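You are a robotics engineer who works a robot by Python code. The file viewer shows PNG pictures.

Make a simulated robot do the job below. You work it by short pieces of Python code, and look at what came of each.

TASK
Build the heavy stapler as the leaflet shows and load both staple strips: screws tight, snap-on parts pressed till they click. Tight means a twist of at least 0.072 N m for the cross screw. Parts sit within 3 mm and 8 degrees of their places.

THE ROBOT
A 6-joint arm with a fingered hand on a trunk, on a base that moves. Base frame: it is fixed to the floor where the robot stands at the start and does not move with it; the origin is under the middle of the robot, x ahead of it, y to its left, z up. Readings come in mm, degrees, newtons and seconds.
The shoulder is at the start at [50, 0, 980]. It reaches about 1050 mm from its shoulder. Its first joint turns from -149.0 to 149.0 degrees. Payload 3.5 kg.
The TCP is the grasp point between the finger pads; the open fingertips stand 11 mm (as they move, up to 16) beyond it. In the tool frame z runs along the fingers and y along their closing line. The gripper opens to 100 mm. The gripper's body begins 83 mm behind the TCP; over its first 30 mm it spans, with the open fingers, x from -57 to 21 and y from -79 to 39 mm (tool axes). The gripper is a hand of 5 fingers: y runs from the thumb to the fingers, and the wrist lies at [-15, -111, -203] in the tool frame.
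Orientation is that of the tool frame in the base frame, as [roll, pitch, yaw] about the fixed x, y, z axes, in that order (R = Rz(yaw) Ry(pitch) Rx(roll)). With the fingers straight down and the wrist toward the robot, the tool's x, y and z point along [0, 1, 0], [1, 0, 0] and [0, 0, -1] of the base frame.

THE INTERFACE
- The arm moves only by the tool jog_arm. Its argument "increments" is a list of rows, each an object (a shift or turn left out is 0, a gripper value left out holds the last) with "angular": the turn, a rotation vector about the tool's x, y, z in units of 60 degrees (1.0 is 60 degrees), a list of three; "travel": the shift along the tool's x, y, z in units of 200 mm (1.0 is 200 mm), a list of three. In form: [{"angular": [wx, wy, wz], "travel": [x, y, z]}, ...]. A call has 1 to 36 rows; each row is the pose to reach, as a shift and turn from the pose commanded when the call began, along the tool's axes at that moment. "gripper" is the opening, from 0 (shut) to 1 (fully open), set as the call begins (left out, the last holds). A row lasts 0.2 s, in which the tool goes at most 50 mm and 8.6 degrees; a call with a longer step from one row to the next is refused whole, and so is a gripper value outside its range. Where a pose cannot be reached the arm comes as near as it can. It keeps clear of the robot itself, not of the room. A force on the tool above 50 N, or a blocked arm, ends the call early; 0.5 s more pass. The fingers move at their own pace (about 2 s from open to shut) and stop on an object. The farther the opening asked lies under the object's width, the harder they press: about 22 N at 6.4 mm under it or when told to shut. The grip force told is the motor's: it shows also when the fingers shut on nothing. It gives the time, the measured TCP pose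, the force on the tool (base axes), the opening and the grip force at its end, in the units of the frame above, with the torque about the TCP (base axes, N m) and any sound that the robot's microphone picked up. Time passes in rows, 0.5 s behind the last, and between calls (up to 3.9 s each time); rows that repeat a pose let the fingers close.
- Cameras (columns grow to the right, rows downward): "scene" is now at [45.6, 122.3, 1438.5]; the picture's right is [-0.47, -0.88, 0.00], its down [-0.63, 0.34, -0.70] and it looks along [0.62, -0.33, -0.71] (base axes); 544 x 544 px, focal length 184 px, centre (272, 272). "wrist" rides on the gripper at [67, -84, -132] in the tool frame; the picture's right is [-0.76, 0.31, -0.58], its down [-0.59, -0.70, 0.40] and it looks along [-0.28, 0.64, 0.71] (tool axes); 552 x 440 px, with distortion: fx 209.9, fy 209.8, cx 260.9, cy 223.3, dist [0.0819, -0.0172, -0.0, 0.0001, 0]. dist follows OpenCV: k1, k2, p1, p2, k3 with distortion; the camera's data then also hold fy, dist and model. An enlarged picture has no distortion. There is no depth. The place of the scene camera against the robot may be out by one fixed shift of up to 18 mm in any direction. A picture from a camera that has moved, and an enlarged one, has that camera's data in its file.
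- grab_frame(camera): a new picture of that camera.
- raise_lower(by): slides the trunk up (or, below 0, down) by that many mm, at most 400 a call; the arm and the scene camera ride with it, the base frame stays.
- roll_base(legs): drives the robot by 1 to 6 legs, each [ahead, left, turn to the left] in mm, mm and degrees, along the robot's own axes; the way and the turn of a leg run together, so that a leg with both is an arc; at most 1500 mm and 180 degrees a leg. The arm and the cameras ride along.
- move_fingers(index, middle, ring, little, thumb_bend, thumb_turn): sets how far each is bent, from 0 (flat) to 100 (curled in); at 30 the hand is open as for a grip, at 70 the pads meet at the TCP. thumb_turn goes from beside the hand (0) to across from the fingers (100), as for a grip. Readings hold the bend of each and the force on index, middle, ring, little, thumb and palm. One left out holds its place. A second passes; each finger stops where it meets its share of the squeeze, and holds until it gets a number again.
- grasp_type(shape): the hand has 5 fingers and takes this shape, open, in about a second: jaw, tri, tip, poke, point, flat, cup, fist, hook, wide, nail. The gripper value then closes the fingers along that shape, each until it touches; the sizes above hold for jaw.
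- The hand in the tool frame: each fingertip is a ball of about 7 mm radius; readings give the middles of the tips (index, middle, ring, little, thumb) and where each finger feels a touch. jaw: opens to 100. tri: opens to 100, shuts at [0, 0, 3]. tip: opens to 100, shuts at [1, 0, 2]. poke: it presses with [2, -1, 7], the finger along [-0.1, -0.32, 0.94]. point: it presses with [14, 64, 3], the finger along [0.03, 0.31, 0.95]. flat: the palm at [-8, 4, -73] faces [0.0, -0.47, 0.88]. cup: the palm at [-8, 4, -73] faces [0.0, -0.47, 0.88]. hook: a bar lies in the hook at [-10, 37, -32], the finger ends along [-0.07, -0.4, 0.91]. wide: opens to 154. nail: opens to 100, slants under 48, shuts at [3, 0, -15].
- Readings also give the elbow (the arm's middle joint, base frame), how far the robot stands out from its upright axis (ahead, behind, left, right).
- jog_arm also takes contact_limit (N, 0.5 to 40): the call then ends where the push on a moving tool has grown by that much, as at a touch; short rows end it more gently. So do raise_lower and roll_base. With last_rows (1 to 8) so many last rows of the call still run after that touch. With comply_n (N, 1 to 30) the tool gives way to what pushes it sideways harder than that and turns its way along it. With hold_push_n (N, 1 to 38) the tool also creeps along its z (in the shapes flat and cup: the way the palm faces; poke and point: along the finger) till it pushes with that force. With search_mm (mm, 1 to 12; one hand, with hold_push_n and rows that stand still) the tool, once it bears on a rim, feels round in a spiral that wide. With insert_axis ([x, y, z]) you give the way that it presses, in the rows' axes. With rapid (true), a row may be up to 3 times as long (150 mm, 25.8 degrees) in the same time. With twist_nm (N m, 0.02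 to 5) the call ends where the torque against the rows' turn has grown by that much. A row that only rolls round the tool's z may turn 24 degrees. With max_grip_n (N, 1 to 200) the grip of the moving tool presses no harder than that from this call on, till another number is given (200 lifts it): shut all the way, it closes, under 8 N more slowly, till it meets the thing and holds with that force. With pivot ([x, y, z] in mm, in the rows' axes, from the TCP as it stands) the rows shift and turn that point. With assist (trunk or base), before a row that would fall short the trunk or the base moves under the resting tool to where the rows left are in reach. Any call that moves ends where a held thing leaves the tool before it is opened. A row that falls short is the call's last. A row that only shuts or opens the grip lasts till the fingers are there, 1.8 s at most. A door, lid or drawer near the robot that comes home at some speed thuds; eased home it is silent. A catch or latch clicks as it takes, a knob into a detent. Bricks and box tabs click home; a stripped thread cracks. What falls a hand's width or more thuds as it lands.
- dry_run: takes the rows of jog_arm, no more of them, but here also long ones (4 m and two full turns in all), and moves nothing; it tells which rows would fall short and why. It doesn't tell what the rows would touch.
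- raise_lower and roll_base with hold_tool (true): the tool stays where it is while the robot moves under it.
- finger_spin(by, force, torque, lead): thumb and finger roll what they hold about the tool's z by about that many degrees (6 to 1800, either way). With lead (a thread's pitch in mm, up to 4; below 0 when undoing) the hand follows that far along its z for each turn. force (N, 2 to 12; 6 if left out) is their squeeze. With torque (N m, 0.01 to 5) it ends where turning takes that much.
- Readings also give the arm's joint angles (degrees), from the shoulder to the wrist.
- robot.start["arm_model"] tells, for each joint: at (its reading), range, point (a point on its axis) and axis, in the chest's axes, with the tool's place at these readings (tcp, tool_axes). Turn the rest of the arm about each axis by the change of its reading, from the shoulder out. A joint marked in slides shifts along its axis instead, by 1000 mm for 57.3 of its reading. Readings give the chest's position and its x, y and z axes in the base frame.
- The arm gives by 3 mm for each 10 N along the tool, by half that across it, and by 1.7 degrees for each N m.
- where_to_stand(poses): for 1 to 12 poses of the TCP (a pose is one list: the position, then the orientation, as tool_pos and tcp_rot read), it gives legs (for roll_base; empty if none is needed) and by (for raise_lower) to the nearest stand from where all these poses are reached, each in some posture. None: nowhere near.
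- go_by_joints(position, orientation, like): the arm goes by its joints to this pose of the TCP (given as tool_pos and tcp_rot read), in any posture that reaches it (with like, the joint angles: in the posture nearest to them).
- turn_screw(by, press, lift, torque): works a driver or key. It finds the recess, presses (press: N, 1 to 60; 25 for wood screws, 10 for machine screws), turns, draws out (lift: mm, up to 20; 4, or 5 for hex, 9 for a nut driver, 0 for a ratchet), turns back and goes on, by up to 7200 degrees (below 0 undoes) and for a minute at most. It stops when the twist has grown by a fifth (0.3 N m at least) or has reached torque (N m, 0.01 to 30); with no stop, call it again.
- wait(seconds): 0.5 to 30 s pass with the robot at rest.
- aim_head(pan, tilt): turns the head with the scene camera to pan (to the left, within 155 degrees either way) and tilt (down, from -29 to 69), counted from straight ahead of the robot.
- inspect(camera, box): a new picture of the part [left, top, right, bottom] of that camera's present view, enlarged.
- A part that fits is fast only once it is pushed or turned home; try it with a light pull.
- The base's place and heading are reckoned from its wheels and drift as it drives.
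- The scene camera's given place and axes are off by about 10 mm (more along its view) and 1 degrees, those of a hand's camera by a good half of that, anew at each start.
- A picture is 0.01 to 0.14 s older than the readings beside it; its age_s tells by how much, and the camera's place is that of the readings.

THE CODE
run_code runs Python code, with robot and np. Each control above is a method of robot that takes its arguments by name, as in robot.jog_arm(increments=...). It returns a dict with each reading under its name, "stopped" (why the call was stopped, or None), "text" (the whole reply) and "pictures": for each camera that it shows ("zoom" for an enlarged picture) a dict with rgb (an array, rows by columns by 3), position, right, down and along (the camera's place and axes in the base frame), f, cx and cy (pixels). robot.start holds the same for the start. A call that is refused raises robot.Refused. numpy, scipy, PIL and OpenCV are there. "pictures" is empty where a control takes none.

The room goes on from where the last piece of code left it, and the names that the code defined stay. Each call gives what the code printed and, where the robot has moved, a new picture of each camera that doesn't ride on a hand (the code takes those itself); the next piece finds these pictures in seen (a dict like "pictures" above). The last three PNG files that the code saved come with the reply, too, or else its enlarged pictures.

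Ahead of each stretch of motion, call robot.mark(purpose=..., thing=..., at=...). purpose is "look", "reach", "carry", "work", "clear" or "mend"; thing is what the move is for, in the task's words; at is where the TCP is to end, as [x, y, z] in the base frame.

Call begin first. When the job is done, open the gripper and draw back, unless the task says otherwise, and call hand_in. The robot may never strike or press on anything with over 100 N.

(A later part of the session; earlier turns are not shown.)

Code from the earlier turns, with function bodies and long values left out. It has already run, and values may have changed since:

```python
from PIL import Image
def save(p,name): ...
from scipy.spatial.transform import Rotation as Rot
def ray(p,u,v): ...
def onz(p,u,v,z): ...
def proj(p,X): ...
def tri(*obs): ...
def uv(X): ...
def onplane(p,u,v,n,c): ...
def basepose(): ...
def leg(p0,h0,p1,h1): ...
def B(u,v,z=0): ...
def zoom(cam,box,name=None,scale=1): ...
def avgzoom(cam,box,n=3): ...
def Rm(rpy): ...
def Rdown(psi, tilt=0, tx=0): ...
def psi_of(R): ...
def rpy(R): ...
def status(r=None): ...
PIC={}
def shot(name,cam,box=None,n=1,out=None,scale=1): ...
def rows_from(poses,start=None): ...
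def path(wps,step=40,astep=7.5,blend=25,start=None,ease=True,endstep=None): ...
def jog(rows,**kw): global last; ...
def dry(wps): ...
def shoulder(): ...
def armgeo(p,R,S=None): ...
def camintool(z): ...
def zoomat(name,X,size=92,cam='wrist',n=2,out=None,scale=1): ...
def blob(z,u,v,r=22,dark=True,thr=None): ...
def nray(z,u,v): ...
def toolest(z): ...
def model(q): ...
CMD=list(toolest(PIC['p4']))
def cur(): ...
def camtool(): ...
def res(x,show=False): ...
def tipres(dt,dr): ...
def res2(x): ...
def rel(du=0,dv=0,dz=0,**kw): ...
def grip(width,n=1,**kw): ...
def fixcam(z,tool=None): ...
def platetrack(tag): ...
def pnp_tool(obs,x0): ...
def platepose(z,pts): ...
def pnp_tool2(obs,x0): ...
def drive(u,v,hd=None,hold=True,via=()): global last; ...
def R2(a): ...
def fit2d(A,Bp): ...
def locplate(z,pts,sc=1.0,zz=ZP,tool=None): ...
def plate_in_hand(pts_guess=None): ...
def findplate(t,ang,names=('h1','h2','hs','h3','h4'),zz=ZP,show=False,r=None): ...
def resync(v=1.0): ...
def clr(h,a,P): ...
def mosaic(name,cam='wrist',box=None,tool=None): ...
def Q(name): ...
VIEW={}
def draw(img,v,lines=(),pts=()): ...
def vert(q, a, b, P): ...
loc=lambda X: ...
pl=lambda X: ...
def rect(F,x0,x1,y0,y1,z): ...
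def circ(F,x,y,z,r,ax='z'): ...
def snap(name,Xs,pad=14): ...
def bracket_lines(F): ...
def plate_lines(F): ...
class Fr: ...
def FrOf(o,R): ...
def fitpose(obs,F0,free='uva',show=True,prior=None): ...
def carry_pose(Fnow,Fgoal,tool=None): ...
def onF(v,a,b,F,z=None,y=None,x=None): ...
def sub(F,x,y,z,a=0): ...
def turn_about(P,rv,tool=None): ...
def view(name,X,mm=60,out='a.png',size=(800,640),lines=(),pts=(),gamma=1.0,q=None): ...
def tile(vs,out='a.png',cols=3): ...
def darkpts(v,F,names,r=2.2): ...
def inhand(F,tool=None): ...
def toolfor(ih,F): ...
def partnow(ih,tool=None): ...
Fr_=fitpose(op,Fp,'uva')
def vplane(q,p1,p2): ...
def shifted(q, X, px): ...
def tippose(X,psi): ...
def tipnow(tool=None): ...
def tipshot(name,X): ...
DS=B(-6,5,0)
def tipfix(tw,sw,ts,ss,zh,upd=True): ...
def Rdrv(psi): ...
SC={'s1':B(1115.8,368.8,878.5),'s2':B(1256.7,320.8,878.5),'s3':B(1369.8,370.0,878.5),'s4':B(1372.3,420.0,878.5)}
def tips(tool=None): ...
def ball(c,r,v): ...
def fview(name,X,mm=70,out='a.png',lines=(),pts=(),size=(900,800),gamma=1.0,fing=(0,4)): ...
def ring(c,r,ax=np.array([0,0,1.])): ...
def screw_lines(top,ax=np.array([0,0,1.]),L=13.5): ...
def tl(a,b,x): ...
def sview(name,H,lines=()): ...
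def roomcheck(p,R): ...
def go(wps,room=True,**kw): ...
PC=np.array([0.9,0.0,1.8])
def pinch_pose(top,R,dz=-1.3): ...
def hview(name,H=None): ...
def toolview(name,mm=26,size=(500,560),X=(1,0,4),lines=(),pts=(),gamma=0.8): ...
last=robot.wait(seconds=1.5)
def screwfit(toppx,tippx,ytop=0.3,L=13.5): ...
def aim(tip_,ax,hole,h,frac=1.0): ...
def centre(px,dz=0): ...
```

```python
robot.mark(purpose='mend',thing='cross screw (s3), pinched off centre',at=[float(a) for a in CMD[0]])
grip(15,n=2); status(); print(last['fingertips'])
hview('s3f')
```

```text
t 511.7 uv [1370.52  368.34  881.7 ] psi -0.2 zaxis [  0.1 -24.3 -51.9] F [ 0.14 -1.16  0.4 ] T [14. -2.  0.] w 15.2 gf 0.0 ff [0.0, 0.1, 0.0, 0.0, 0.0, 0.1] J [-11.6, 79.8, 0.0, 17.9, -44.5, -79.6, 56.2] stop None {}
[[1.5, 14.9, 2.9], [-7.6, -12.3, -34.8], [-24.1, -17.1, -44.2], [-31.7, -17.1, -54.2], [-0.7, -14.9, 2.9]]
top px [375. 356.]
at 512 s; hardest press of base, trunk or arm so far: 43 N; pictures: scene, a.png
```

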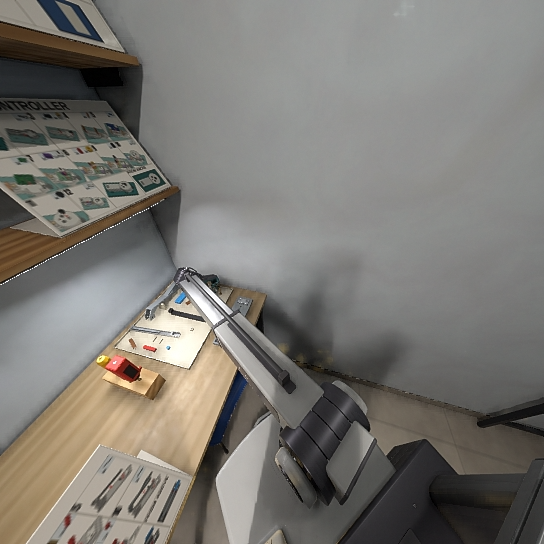

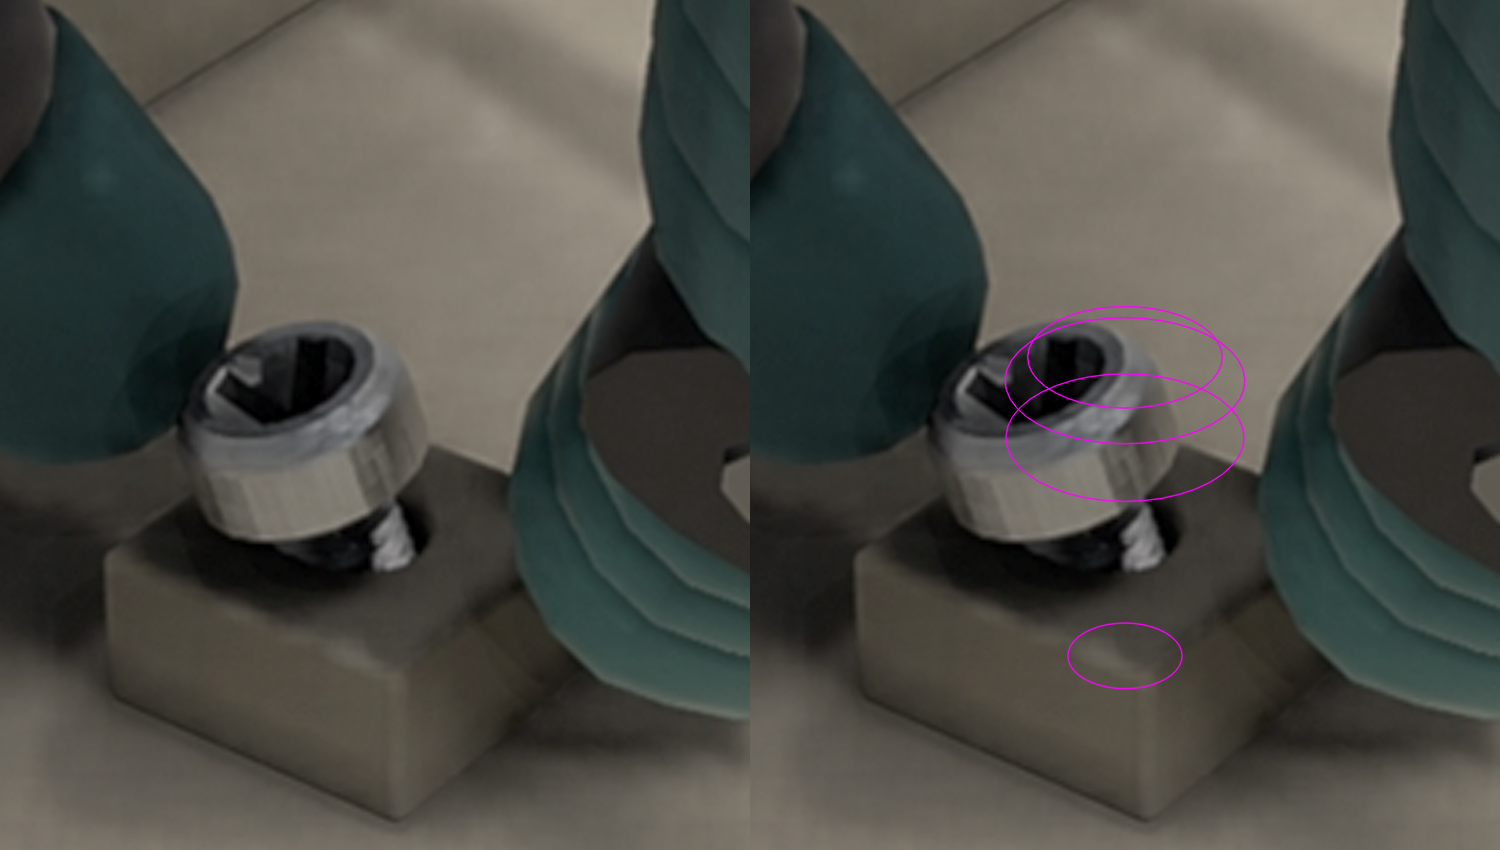

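```python
v=VIEW['a']; p,R=PIC['s3f']['tool']; resync(1.0)
pm=(CMD[0]+cur()[0])/2; print(uv(p),uv(pm))
q=fixcam(PIC['s3f'],(pm,R)); v2=view('s3f',p+R@PC+[0,0,-1.7]+(pm-p),28,None,size=(750,850),q=q)
h3=onz(v2,352,535,871.5); print('hole',uv(h3))
CMD[:]=(pm,R); IDX=np.array([1.2,14.8,3.0]); e_=B(np.cos(np.radians(37)),np.sin(np.radians(37)))
def ipos(X): return (X-R@IDX,R)
c_=h3+[0,0,7.2]
go([ipos(c_+B(15.5,6)),ipos(c_+e_*15),ipos(c_+e_*10.6)],step=2.5,blend=1,upd=False)
go([ipos(c_+e_*14),pinch_pose(h3+[0,0,7.2],R,dz=-0.4)],step=4,blend=1,upd=False)
hview('s3g')
```

```text
[1369.33  368.1   880.12] [1370.17  368.68  881.55]
hole [1372.15  367.56  871.5 ]
t 513.8 uv [1365.02  373.94  881.4 ] psi -0.2 zaxis [  0.1 -24.3 -51.9] F [ 0.13  0.48 -0.6 ] T [14. -2.  0.] w 15.3 gf 0.0 ff [0.1, 0.1, 0.0, 0.0, 0.0, 0.0] J [-12.1, 79.9, 0.0, 18.0, -44.5, -80.0, 56.4] stop None {}
   cmd [1365.81  374.13  881.91] meas-cmd [-0.86 -0.43 -0.64] [-0.07 -0.11 -0.12]
t 515.5 uv [1371.63  366.42  879.3 ] psi -0.2 zaxis [  0.1 -24.3 -51.9] F [ 0.09 -0.44 -0.7 ] T [-58.  -7.  20.] w 15.3 gf 0.0 ff [0.1, 0.0, 0.1, 0.0, 0.2, 0.0] J [-11.4, 79.7, 0.0, 17.9, -44.5, -79.4, 56.1] stop None {}
   cmd [1372.15  367.5   880.31] meas-cmd [-0.32 -0.97 -1.32] [-0.06 -0.08 -0.12]
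top px [375. 356.]
at 516 s; hardest press of base, trunk or arm so far: 43 N; pictures: scene, a.png
```

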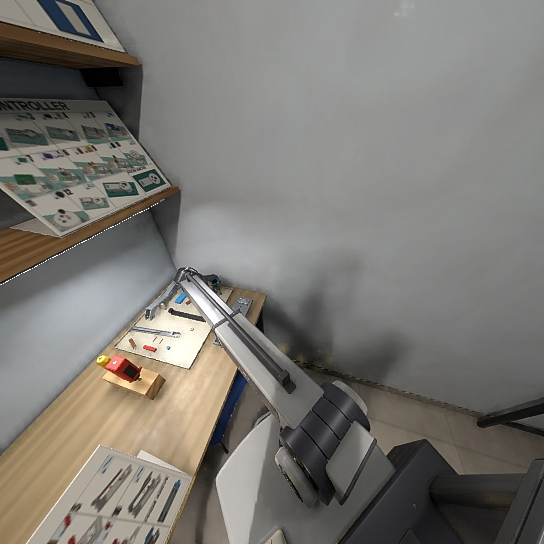

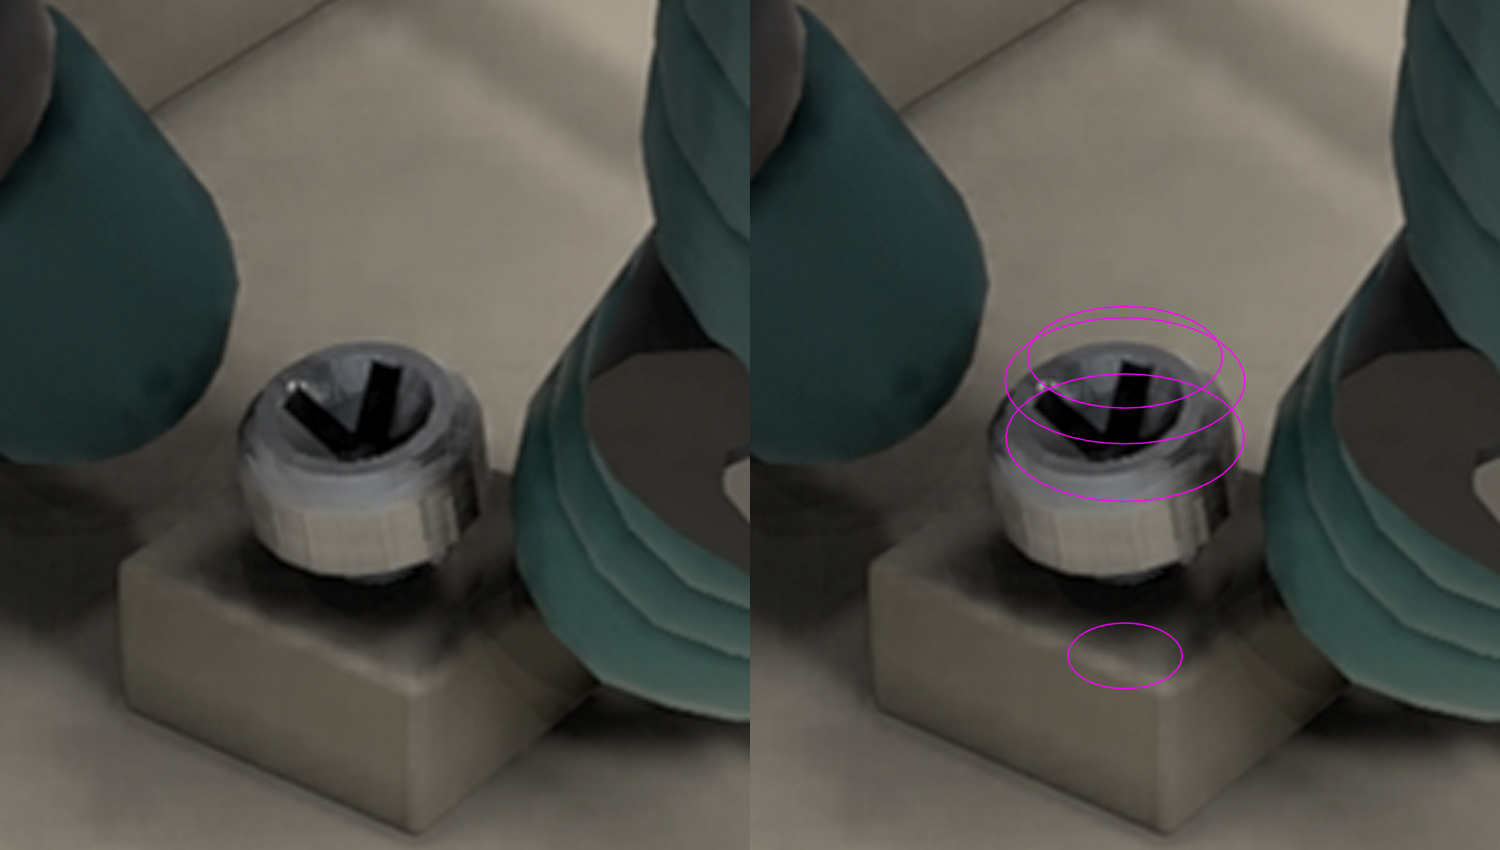

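```python
Xc=B(1372.5-6.7,420+6.7,871.5); names=['s4a','s4b','s4f','s4h','s4l','TH2']
def Qm(name):
    z=PIC[name]; a=toolest(z); b=z['tcp']; c=z['tool']; return fixcam(z,((a[0]+b[0])/2,a[1]))
VS=[view(n_,Xc,20,None,size=(500,500),pts=[Xc],q=Qm(n_),gamma=0.7) for n_ in names]; tile(VS)
```

```text
at 516 s; hardest press of base, trunk or arm so far: 43 N; pictures: a.png
```

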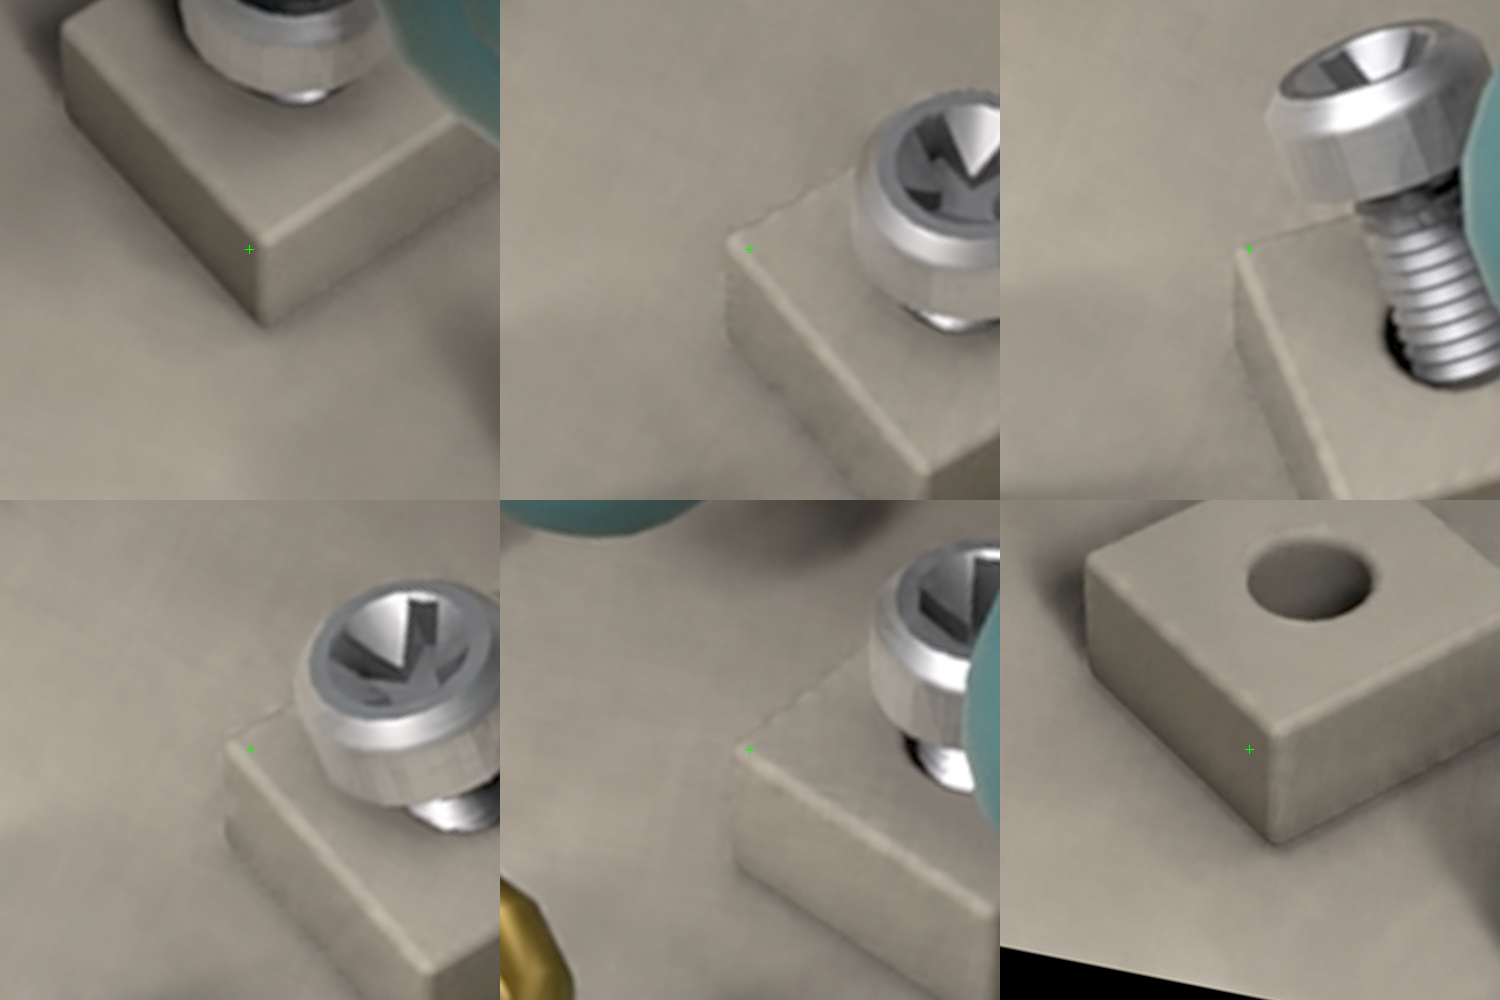

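```python
px=[(263,243),(226,236),(234,250),(226,240),(233,245),(278,230)]
X,e=tri(*[(v_,*p_) for v_,p_ in zip(VS,px)]); print(uv(X),e)
for v_,p_ in zip(VS,px): print(v_['src'],uv(onz(v_,*p_,X[2])),uv(v_['along']).round(2))
```

```text
[1364.73  426.46  873.03] [0.3, 0.4, 0.5, 0.2, 0.3, 0.3]
s4a [1364.97  426.69  873.03] [ 0.43 -0.33 -0.84]
s4b [1364.77  426.88  873.03] [ 0.33  0.49 -0.81]
s4f [1364.85  425.87  873.03] [ 0.19  0.55 -0.81]
s4h [1364.64  426.71  873.03] [ 0.34  0.49 -0.8 ]
s4l [1364.41  426.33  873.03] [ 0.52  0.48 -0.7 ]
TH2 [1364.77  426.08  873.03] [ 0.59 -0.43 -0.69]
at 516 s; hardest press of base, trunk or arm so far: 43 N; pictures: none, as the robot has not moved
```

```python
ZT_=880.0
z=PIC['s3g']; p,R=z['tool']; pm=(toolest(z)[0]+z['tcp'][0])/2; pm[2]=0.7*pm[2]+0.3*p[2]; print(uv(pm))
q=fixcam(z,(pm,R)); v2=view('s3g',pm+R@PC+[0,0,-1.7],28,None,size=(750,850),q=q)
top=onz(v2,357,403,ZT_-0.1); h3=onz(v2,369,547,873.0); print(uv(top),uv(h3))
CMD[:]=(pm,R); tg=pinch_pose(0.75*top+0.25*(h3+[0,0,6.9]),R,dz=-1.1); print(uv(tg[0]-pm))
robot.mark(purpose='reach',thing='cross screw (s3)',at=[float(a) for a in tg[0]])
go([tg],step=3,upd=False)
hview('s3h')
```

```text
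[1371.73  366.47  879.5 ]
[1369.25  370.96  879.9 ] [1369.51  369.9   873.  ]
[-2.42  4.16  1.32]
t 516.5 uv [1370.43  372.2   879.7 ] psi -0.2 zaxis [  0.1 -24.3 -51.9] F [ 0.89 -0.82 -0.3 ] T [-24. -18.  40.] w 15.3 gf 0.1 ff [0.0, 0.1, 0.1, 0.0, 0.1, 0.0] J [-11.7, 79.8, 0.0, 18.0, -44.5, -79.8, 56.3] stop None {}
   cmd [1369.31  370.64  880.81] meas-cmd [ 0.46  1.62 -0.25] [-0.07 -0.1  -0.06]
top px [375. 356.]
at 517 s; hardest press of base, trunk or arm so far: 43 N; pictures: scene, a.png
```

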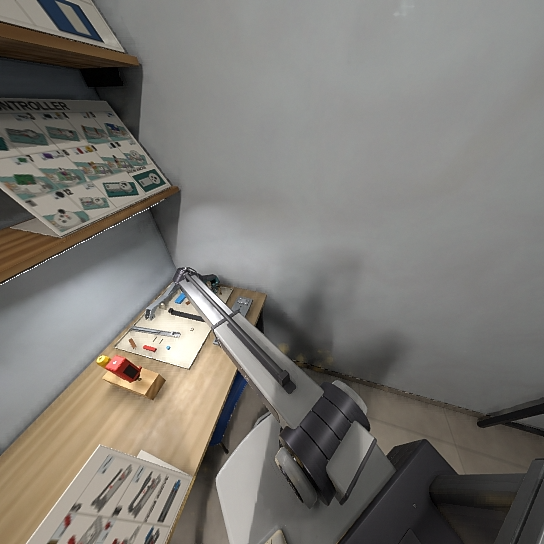

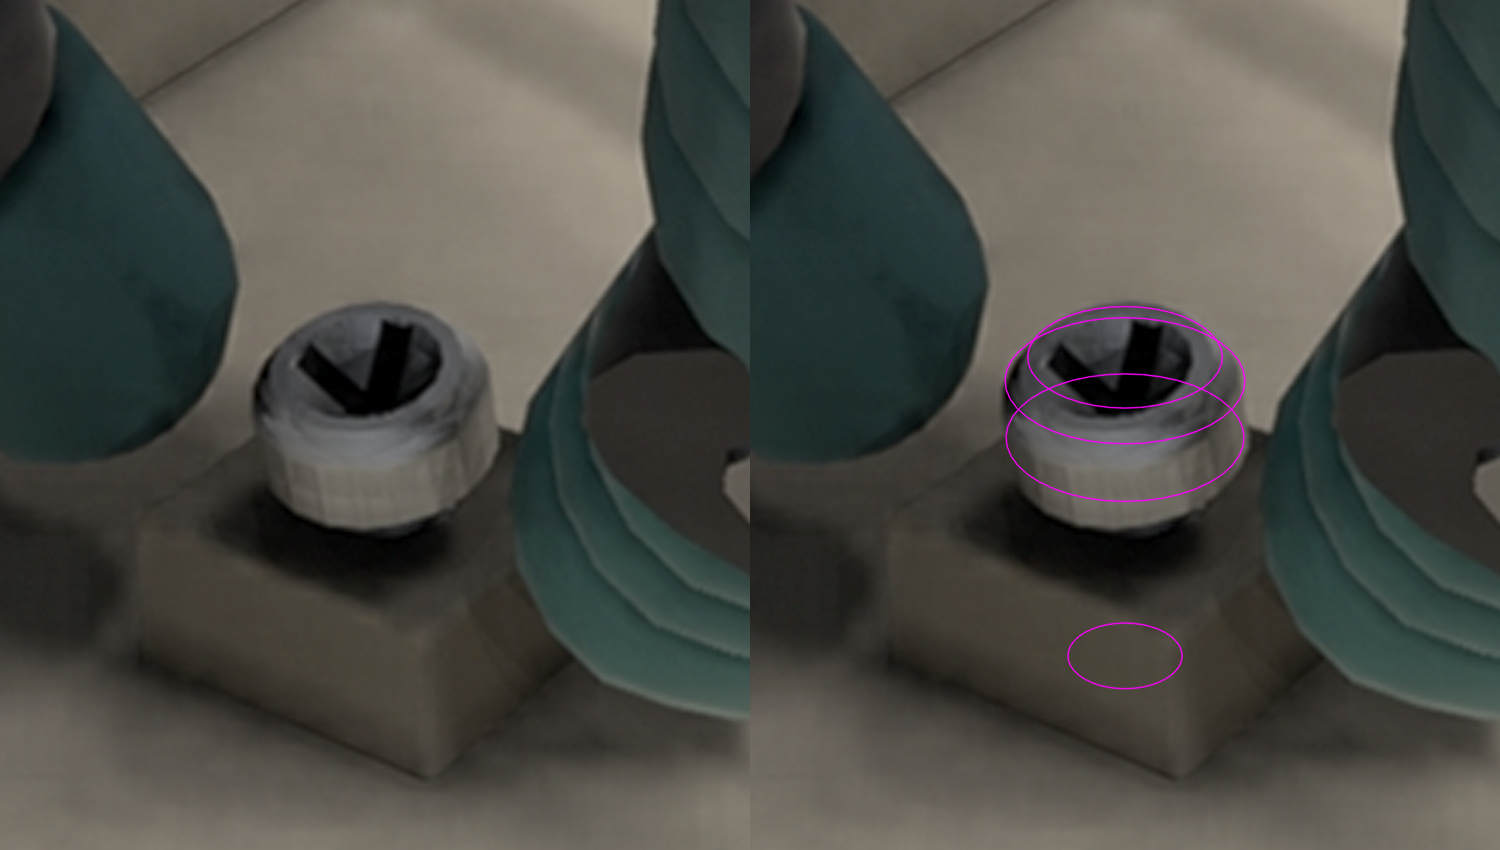

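```python
grip(3,n=5,max_grip_n=4.5); status(); print(last['fingertips'],last.get('touch'))
snap('s3i',[CMD[0]],pad=14)
tile([toolview(n_,pts=[(1,0,1.7),(1,0,5.5)]) for n_ in ('s2b','s3h','s3i')])
```

```text
t 518.4 uv [1370.15  372.23  880.  ] psi -0.2 zaxis [  0.1 -24.3 -51.9] F [-1.42  0.04  0.5 ] T [-24. -18.  10.] w 13.3 gf 4.3 ff [0.6, 0.1, 0.0, 0.0, 2.1, 0.0] J [-11.8, 79.9, 0.0, 18.0, -44.5, -79.8, 56.2] stop None {}
[[1.0, 14.0, 2.8], [-9.1, -13.4, -36.8], [-24.1, -19.1, -48.6], [-32.8, -16.7, -57.6], [-0.1, -7.3, 2.5]] [[0.5, 7.7, 3.6], None, None, None, [0.5, -1.9, 3.7]]
at 518 s; hardest press of base, trunk or arm so far: 43 N; pictures: scene, a.png
```

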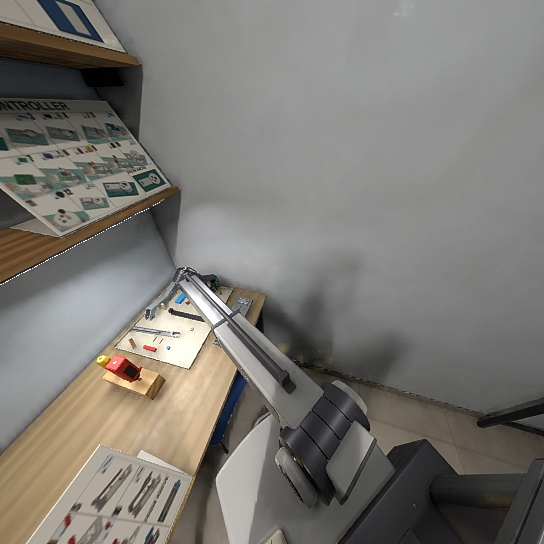

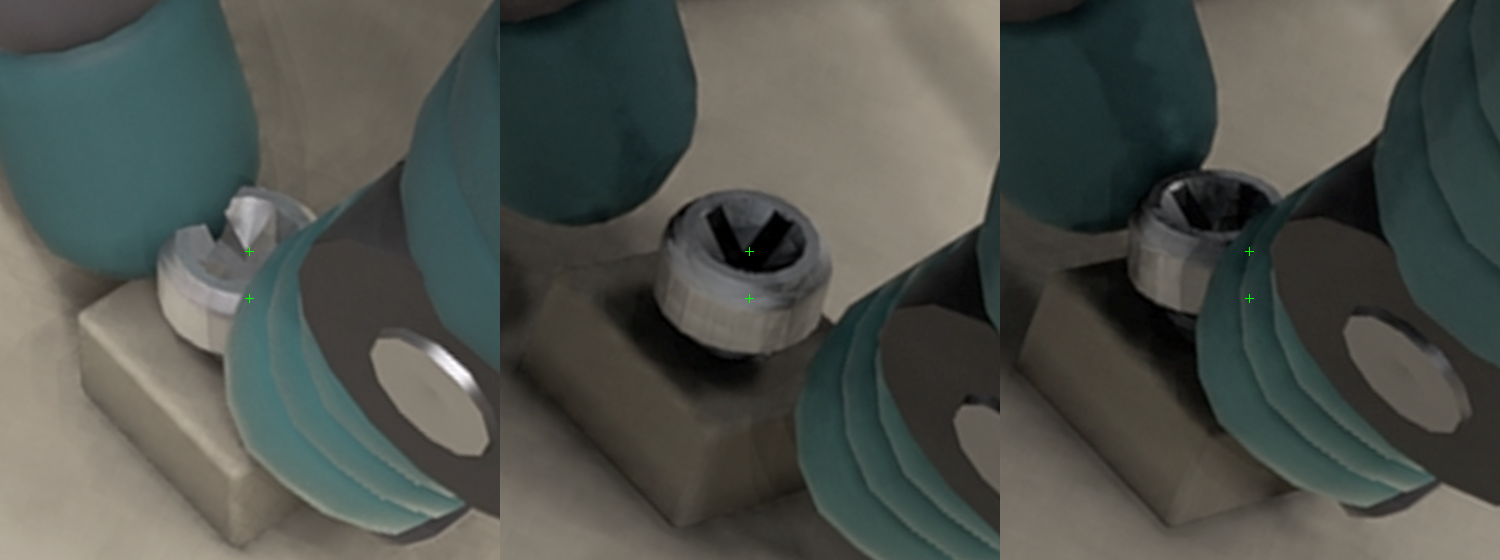

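```python
go([(CMD[0]+B(-2.8,0,0.4),CMD[1])],step=1.0,ease=False,upd=False,hold=2); print(last['fingertips'],last.get('touch'))
snap('s3j',[CMD[0]],pad=14)
tile([toolview(n_,pts=[(1,0,1.7),(1,0,5.5)]) for n_ in ('s2b','s3i','s3j')])
```

```text
t 519.6 uv [1366.8   371.65  881.1 ] psi -0.2 zaxis [  0.1 -24.3 -51.9] F [ 0.15 -0.52  1.2 ] T [ -2. -14. -10.] w 14.2 gf 4.5 ff [3.2, 0.0, 0.0, 0.0, 3.5, 0.0] J [-11.9, 79.9, 0.0, 17.9, -44.5, -79.9, 56.3] stop None {}
   cmd [1366.51  370.64  881.21] meas-cmd [-0.86  0.65  0.14] [-0.06 -0.09 -0.1 ]
[[1.0, 14.0, 2.8], [-8.7, -15.2, -44.4], [-22.5, -19.0, -51.1], [-31.9, -17.0, -59.8], [0.8, -5.5, 1.6]] [[0.7, 9.1, 2.9], None, None, None, [1.2, 0.5, 4.5]]
at 520 s; hardest press of base, trunk or arm so far: 43 N; pictures: scene, a.png
```

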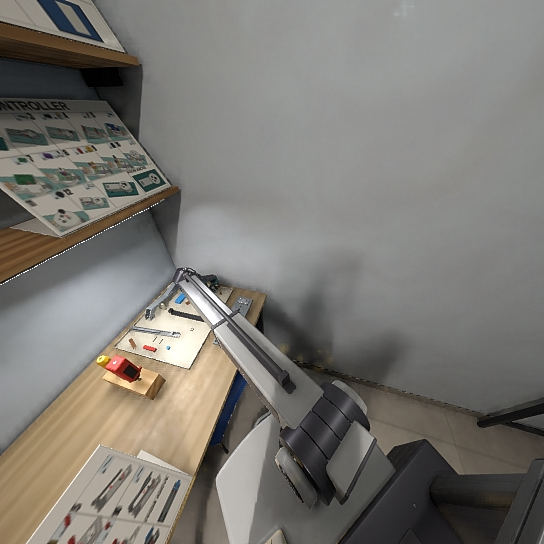

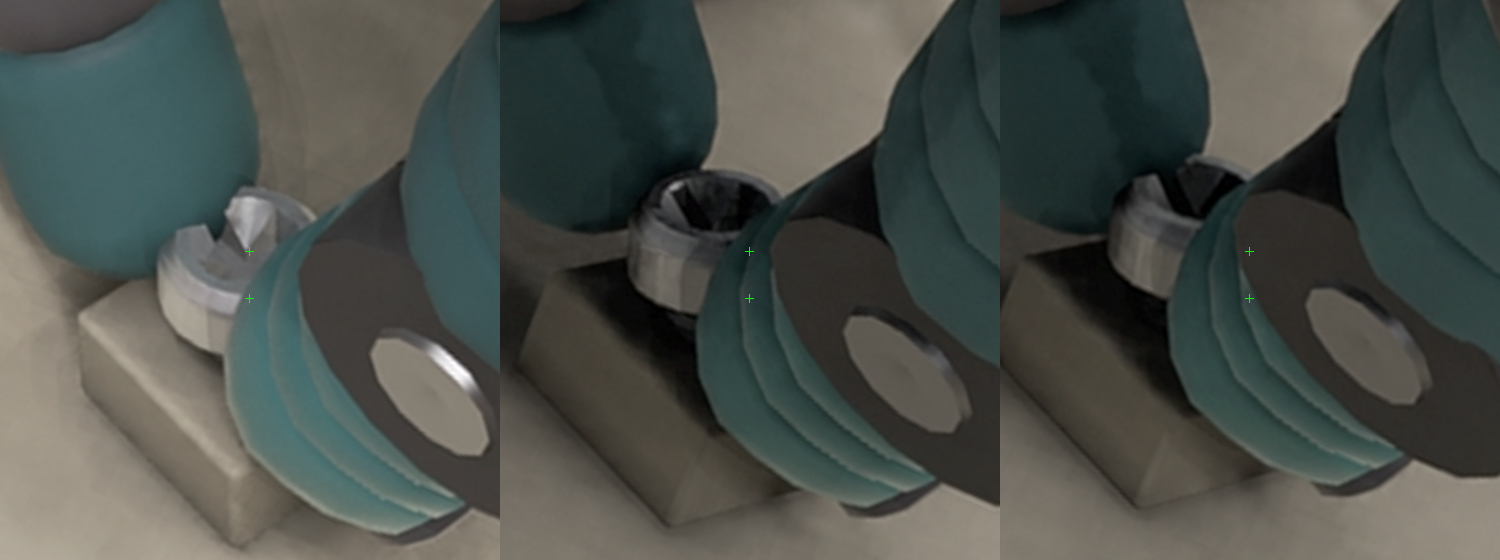

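```python
robot.mark(purpose='carry',thing='cross screw to the bracket hole',at=[float(a) for a in Fr_(40.8,27.9,15)])
p_=CMD[0].copy()
go([(p_+B(-1.0,0,0),CMD[1]),(p_+B(-0.6,0,9),CMD[1])],step=2,blend=0,ease=False,upd=False); print(last['fingertips'],last.get('touch'))
snap('s3k',[CMD[0]],pad=14)
tile([toolview(n_,pts=[(1,0,1.7),(1,0,5.5)]) for n_ in ('s2b','s3j','s3k')])
```

```text
t 521.1 uv [1365.25  372.35  890.7 ] psi -0.2 zaxis [  0.1 -24.3 -51.9] F [0.37 0.67 1.  ] T [-18. -26. -20.] w 14.1 gf 4.6 ff [3.1, 0.1, 0.1, 0.0, 3.1, 0.1] J [-11.9, 80.5, 0.0, 17.8, -44.4, -80.3, 55.9] stop None {}
   cmd [1365.91  370.64  890.21] meas-cmd [-0.73  1.35  0.05] [-0.05 -0.12 -0.07]
[[1.0, 14.0, 2.8], [-8.7, -15.2, -44.4], [-22.5, -19.0, -51.1], [-31.9, -17.0, -59.8], [0.8, -5.5, 1.6]] [[1.3, 9.0, 2.7], None, None, None, [1.3, 0.7, 2.7]]
at 521 s; hardest press of base, trunk or arm so far: 43 N; pictures: scene, a.png
```

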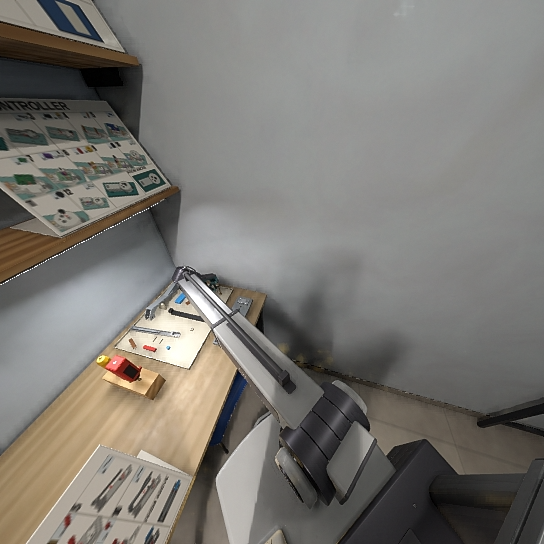

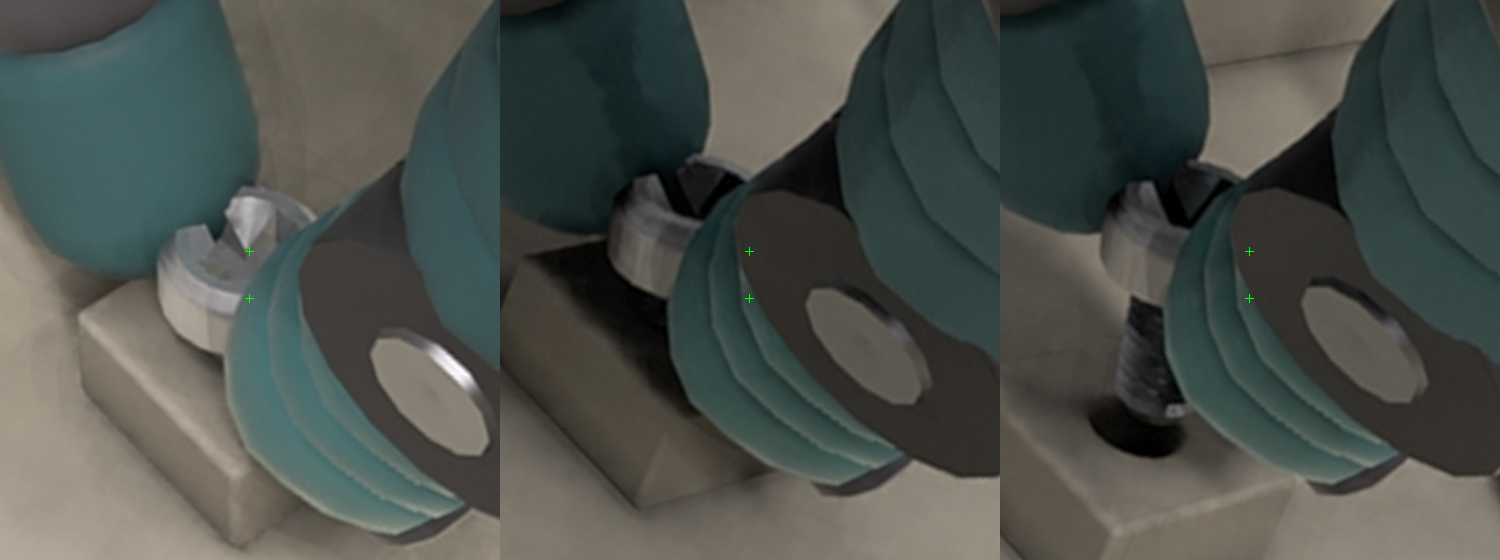

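```python
TOP=np.array([1.3,4.5,1.2]); p,R=PIC['s3k']['tool']; top=p+R@TOP
va=view('s3k',top+[0,0,-7],24,None,size=(750,850),gamma=0.6); vb=view('s3k',top+[0,0,-7],24,None,size=(750,850),gamma=0.6,lines=screw_lines(top)); tile([va,vb],cols=2); VIEW['a']=va
print(proj(va,top))
```

```text
[[375.   238.01]]
at 521 s; hardest press of base, trunk or arm so far: 43 N; pictures: a.png
```

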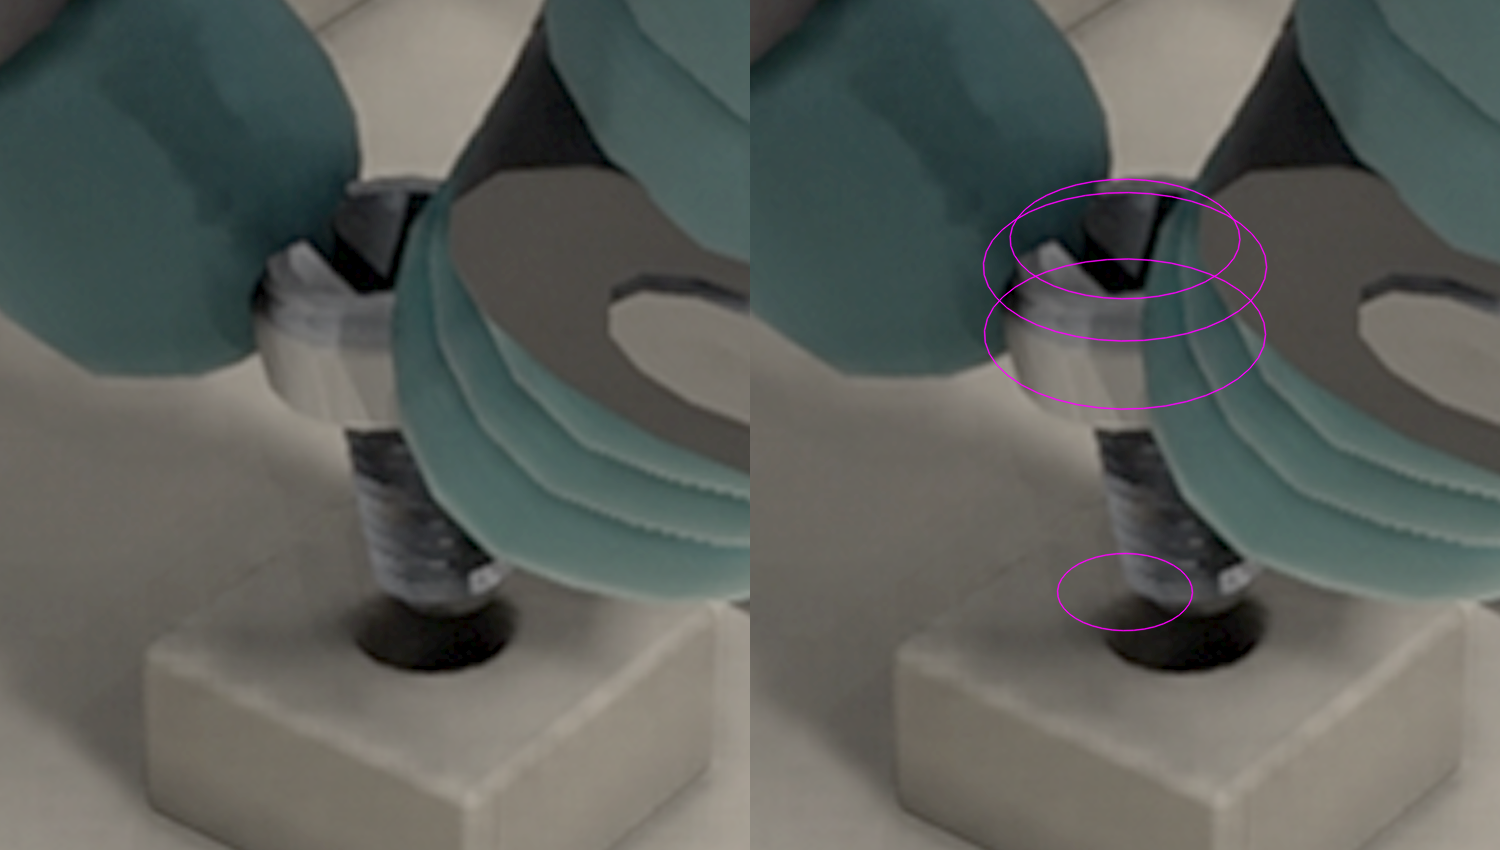

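```python
top,tip_,ax=screwfit((388,238),(446,588),ytop=4.4)
p,R=PIC['s3k']['tool']; TOP=R.T@(top-p); STIP=R.T@(tip_-p); SAX=R.T@ax
HB={'far':Fr_(40.8,27.9,3.85),'near':Fr_(40.8,-27.9,3.85)}; print(uv(HB['far']),uv(HB['near']))
want=B(0,np.sin(np.radians(2)),np.cos(np.radians(2))); R_=Rot.from_rotvec(np.cross(ax,want)).as_matrix()@R
tg=(HB['far']+B(0,7,11)-R_@STIP,R_); print(uv(tg[0]),armgeo(*tg))
go([(CMD[0]+B(-3,3,65),CMD[1]),(B(1180,275,965),R_),(tg[0]+B(3,10,40),R_),tg],step=30,blend=20)
print(last.get('touch'))
snap('s3l',[CMD[0],HB['far'],Fr_(45.6,18.6,46.3),Fr_(12,18.6,46.3),Fr_(66,36,4)],pad=12)
view('s3l',HB['far']+[0,0,18],90,size=(1000,900),gamma=0.6,lines=[(ring(HB['far'],3),(0,255,0)),[Fr_(11.9,18.6,3.85),Fr_(11.9,18.6,46.3),Fr_(45.6,18.6,46.3),Fr_(45.6,18.6,3.85)]]);
```

```text
top in tool [0.91 4.4  1.62] tip in tool [ 5.51  2.87 14.22] lean [ 6.5  4.9 56.7]
[1115.11  219.55  880.05] [1113.74  163.76  880.05]
[1110.54  226.79  905.88] {'W': array([ 978.28,  289.21, 1085.78]), 'L': 534, 'elev': -13, 'bend': 86}
t 524.7 uv [1110.63  227.55  906.2 ] psi -0.1 zaxis [  5.8 -21.8 -52.7] F [ 0.96 -0.26 -0.8 ] T [  0.   0. -40.] w 14.1 gf 5.0 ff [3.0, 0.1, 0.0, 0.1, 3.0, 0.1] J [-28.2, 76.6, 0.0, 3.2, -47.7, -86.1, 74.2] stop None {}
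   cmd [1110.19  227.19  906.26] meas-cmd [-0.57  0.66  0.63] [-0.13  0.11 -0.18]
[[1.0, 8.9, 3.0], None, None, None, [1.1, -0.6, 2.8]]
at 525 s; hardest press of base, trunk or arm so far: 43 N; pictures: scene, a.png
```

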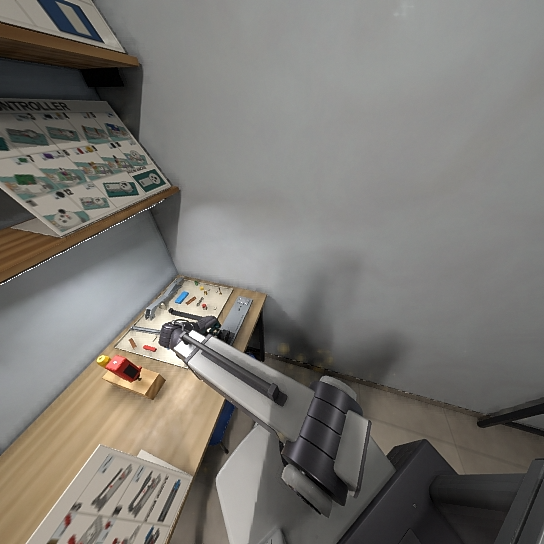

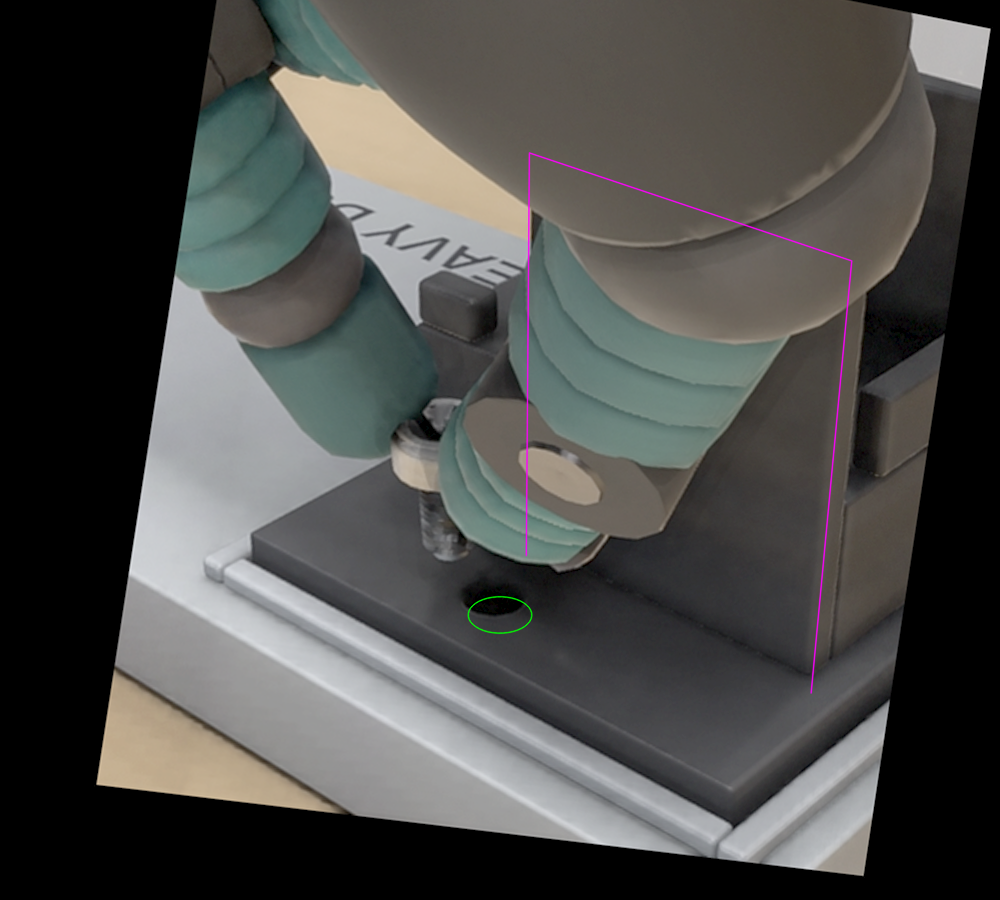

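```python
ZFL=881.6
hole=onz(VIEW['a'],493,597,ZFL); print(uv(hole)); HB['far']=hole
tg=(hole+[0,0,2.5]-CMD[1]@STIP,CMD[1])
go([(tg[0]+B(0,0.5,3),CMD[1]),tg],step=4,blend=2,contact_limit=2)
def sview(name,H,gamma=0.6,mm=28):
    snap(name,[CMD[0],H],pad=14); p,R=PIC[name]['tool']; top=p+R@TOP; tp=p+R@STIP
    va=view(name,(H+top)/2,mm,None,size=(750,850),gamma=gamma)
    vb=view(name,(H+top)/2,mm,None,size=(750,850),gamma=gamma,lines=screw_lines(top,(top-tp)/13.5)+[(ring(H,3.1),(0,255,0))])
    tile([va,vb],cols=2); VIEW['a']=va; print('top px',proj(va,top)[0].round(),'tip px',proj(va,tp)[0].round(),'hole px',proj(va,H)[0].round())
sview('s3m',hole)
```

```text
[1116.06  219.45  881.6 ]
t 526.0 uv [1110.81  220.47  897.7 ] psi -0.1 zaxis [  5.8 -21.7 -52.7] F [ 0.32 -0.25  0.  ] T [ -2. -14.  20.] w 14.1 gf 4.7 ff [3.0, 0.0, 0.0, 0.0, 2.8, 0.0] J [-27.8, 75.6, 0.0, 2.9, -47.8, -85.2, 74.6] stop None {}
   cmd [1111.38  219.86  898.78] meas-cmd [-0.32  0.36 -0.39] [-0.05  0.12 -0.05]
top px [370. 244.] tip px [380. 549.] hole px [379. 598.]
at 526 s; hardest press of base, trunk or arm so far: 43 N; pictures: scene, a.png
```

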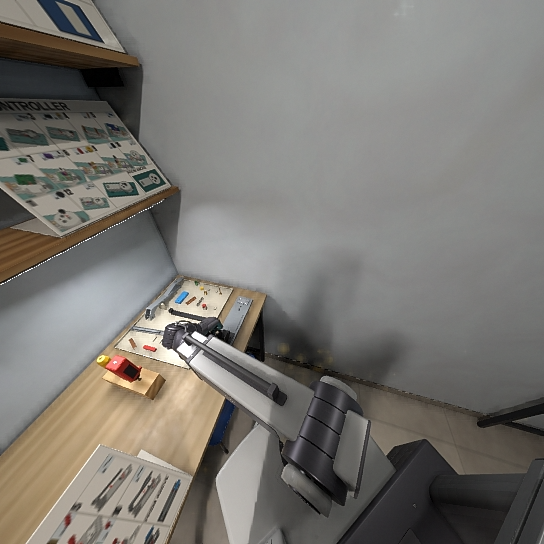

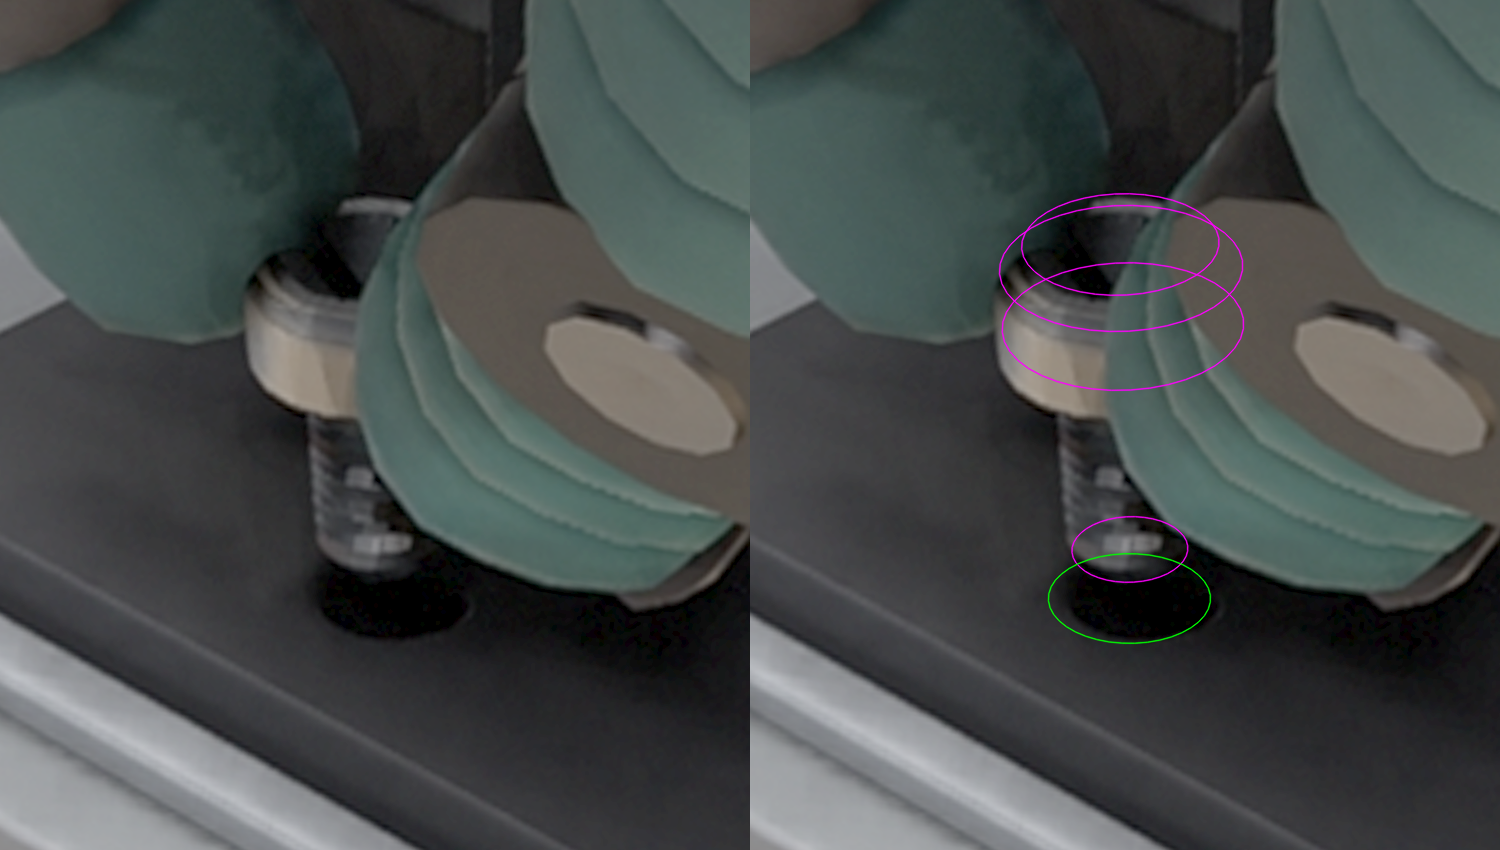

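```python
v=VIEW['a']; p,R=PIC['s3m']['tool']; tp=p+R@STIP; tp=onplane(v,374,548,np.array(v['along']),tp@v['along']); STIP=R.T@(tp-p)
hole=onz(v,393,594,ZFL-0.3); d_=hole-tp; print(uv(d_)); d_[2]=0
go([(CMD[0]+d_+[0,0,-1],CMD[1]),(CMD[0]+d_+[0,0,-8],CMD[1])],step=1.5,blend=0,ease=False,contact_limit=1.8); print(last.get('touch'))
sview('s3n',hole)
```

```text
[ 0.05 -1.15 -2.68]
t 527.7 uv [1111.03  218.24  895.1 ] psi -0.1 zaxis [  5.8 -21.7 -52.7] F [0.49 0.51 0.3 ] T [-20.  10.  10.] w 14.1 gf 4.5 ff [3.0, 0.0, 0.1, 0.0, 3.3, 0.1] J [-27.7, 75.1, 0.0, 2.9, -47.8, -84.7, 75.0] stop stopped in row 6: the force on the tool changed by as much as was asked; the commanded pose now lies on the row's line, as far along as the tool got {}
   cmd [1111.38  218.76  894.78] meas-cmd [0. 0. 0.] [0. 0. 0.]
[[1.6, 8.7, 3.0], None, None, None, [1.7, -0.1, 3.5]]
top px [373. 286.] tip px [377. 589.] hole px [377. 559.]
at 528 s; hardest press of base, trunk or arm so far: 43 N; pictures: scene, a.png
```

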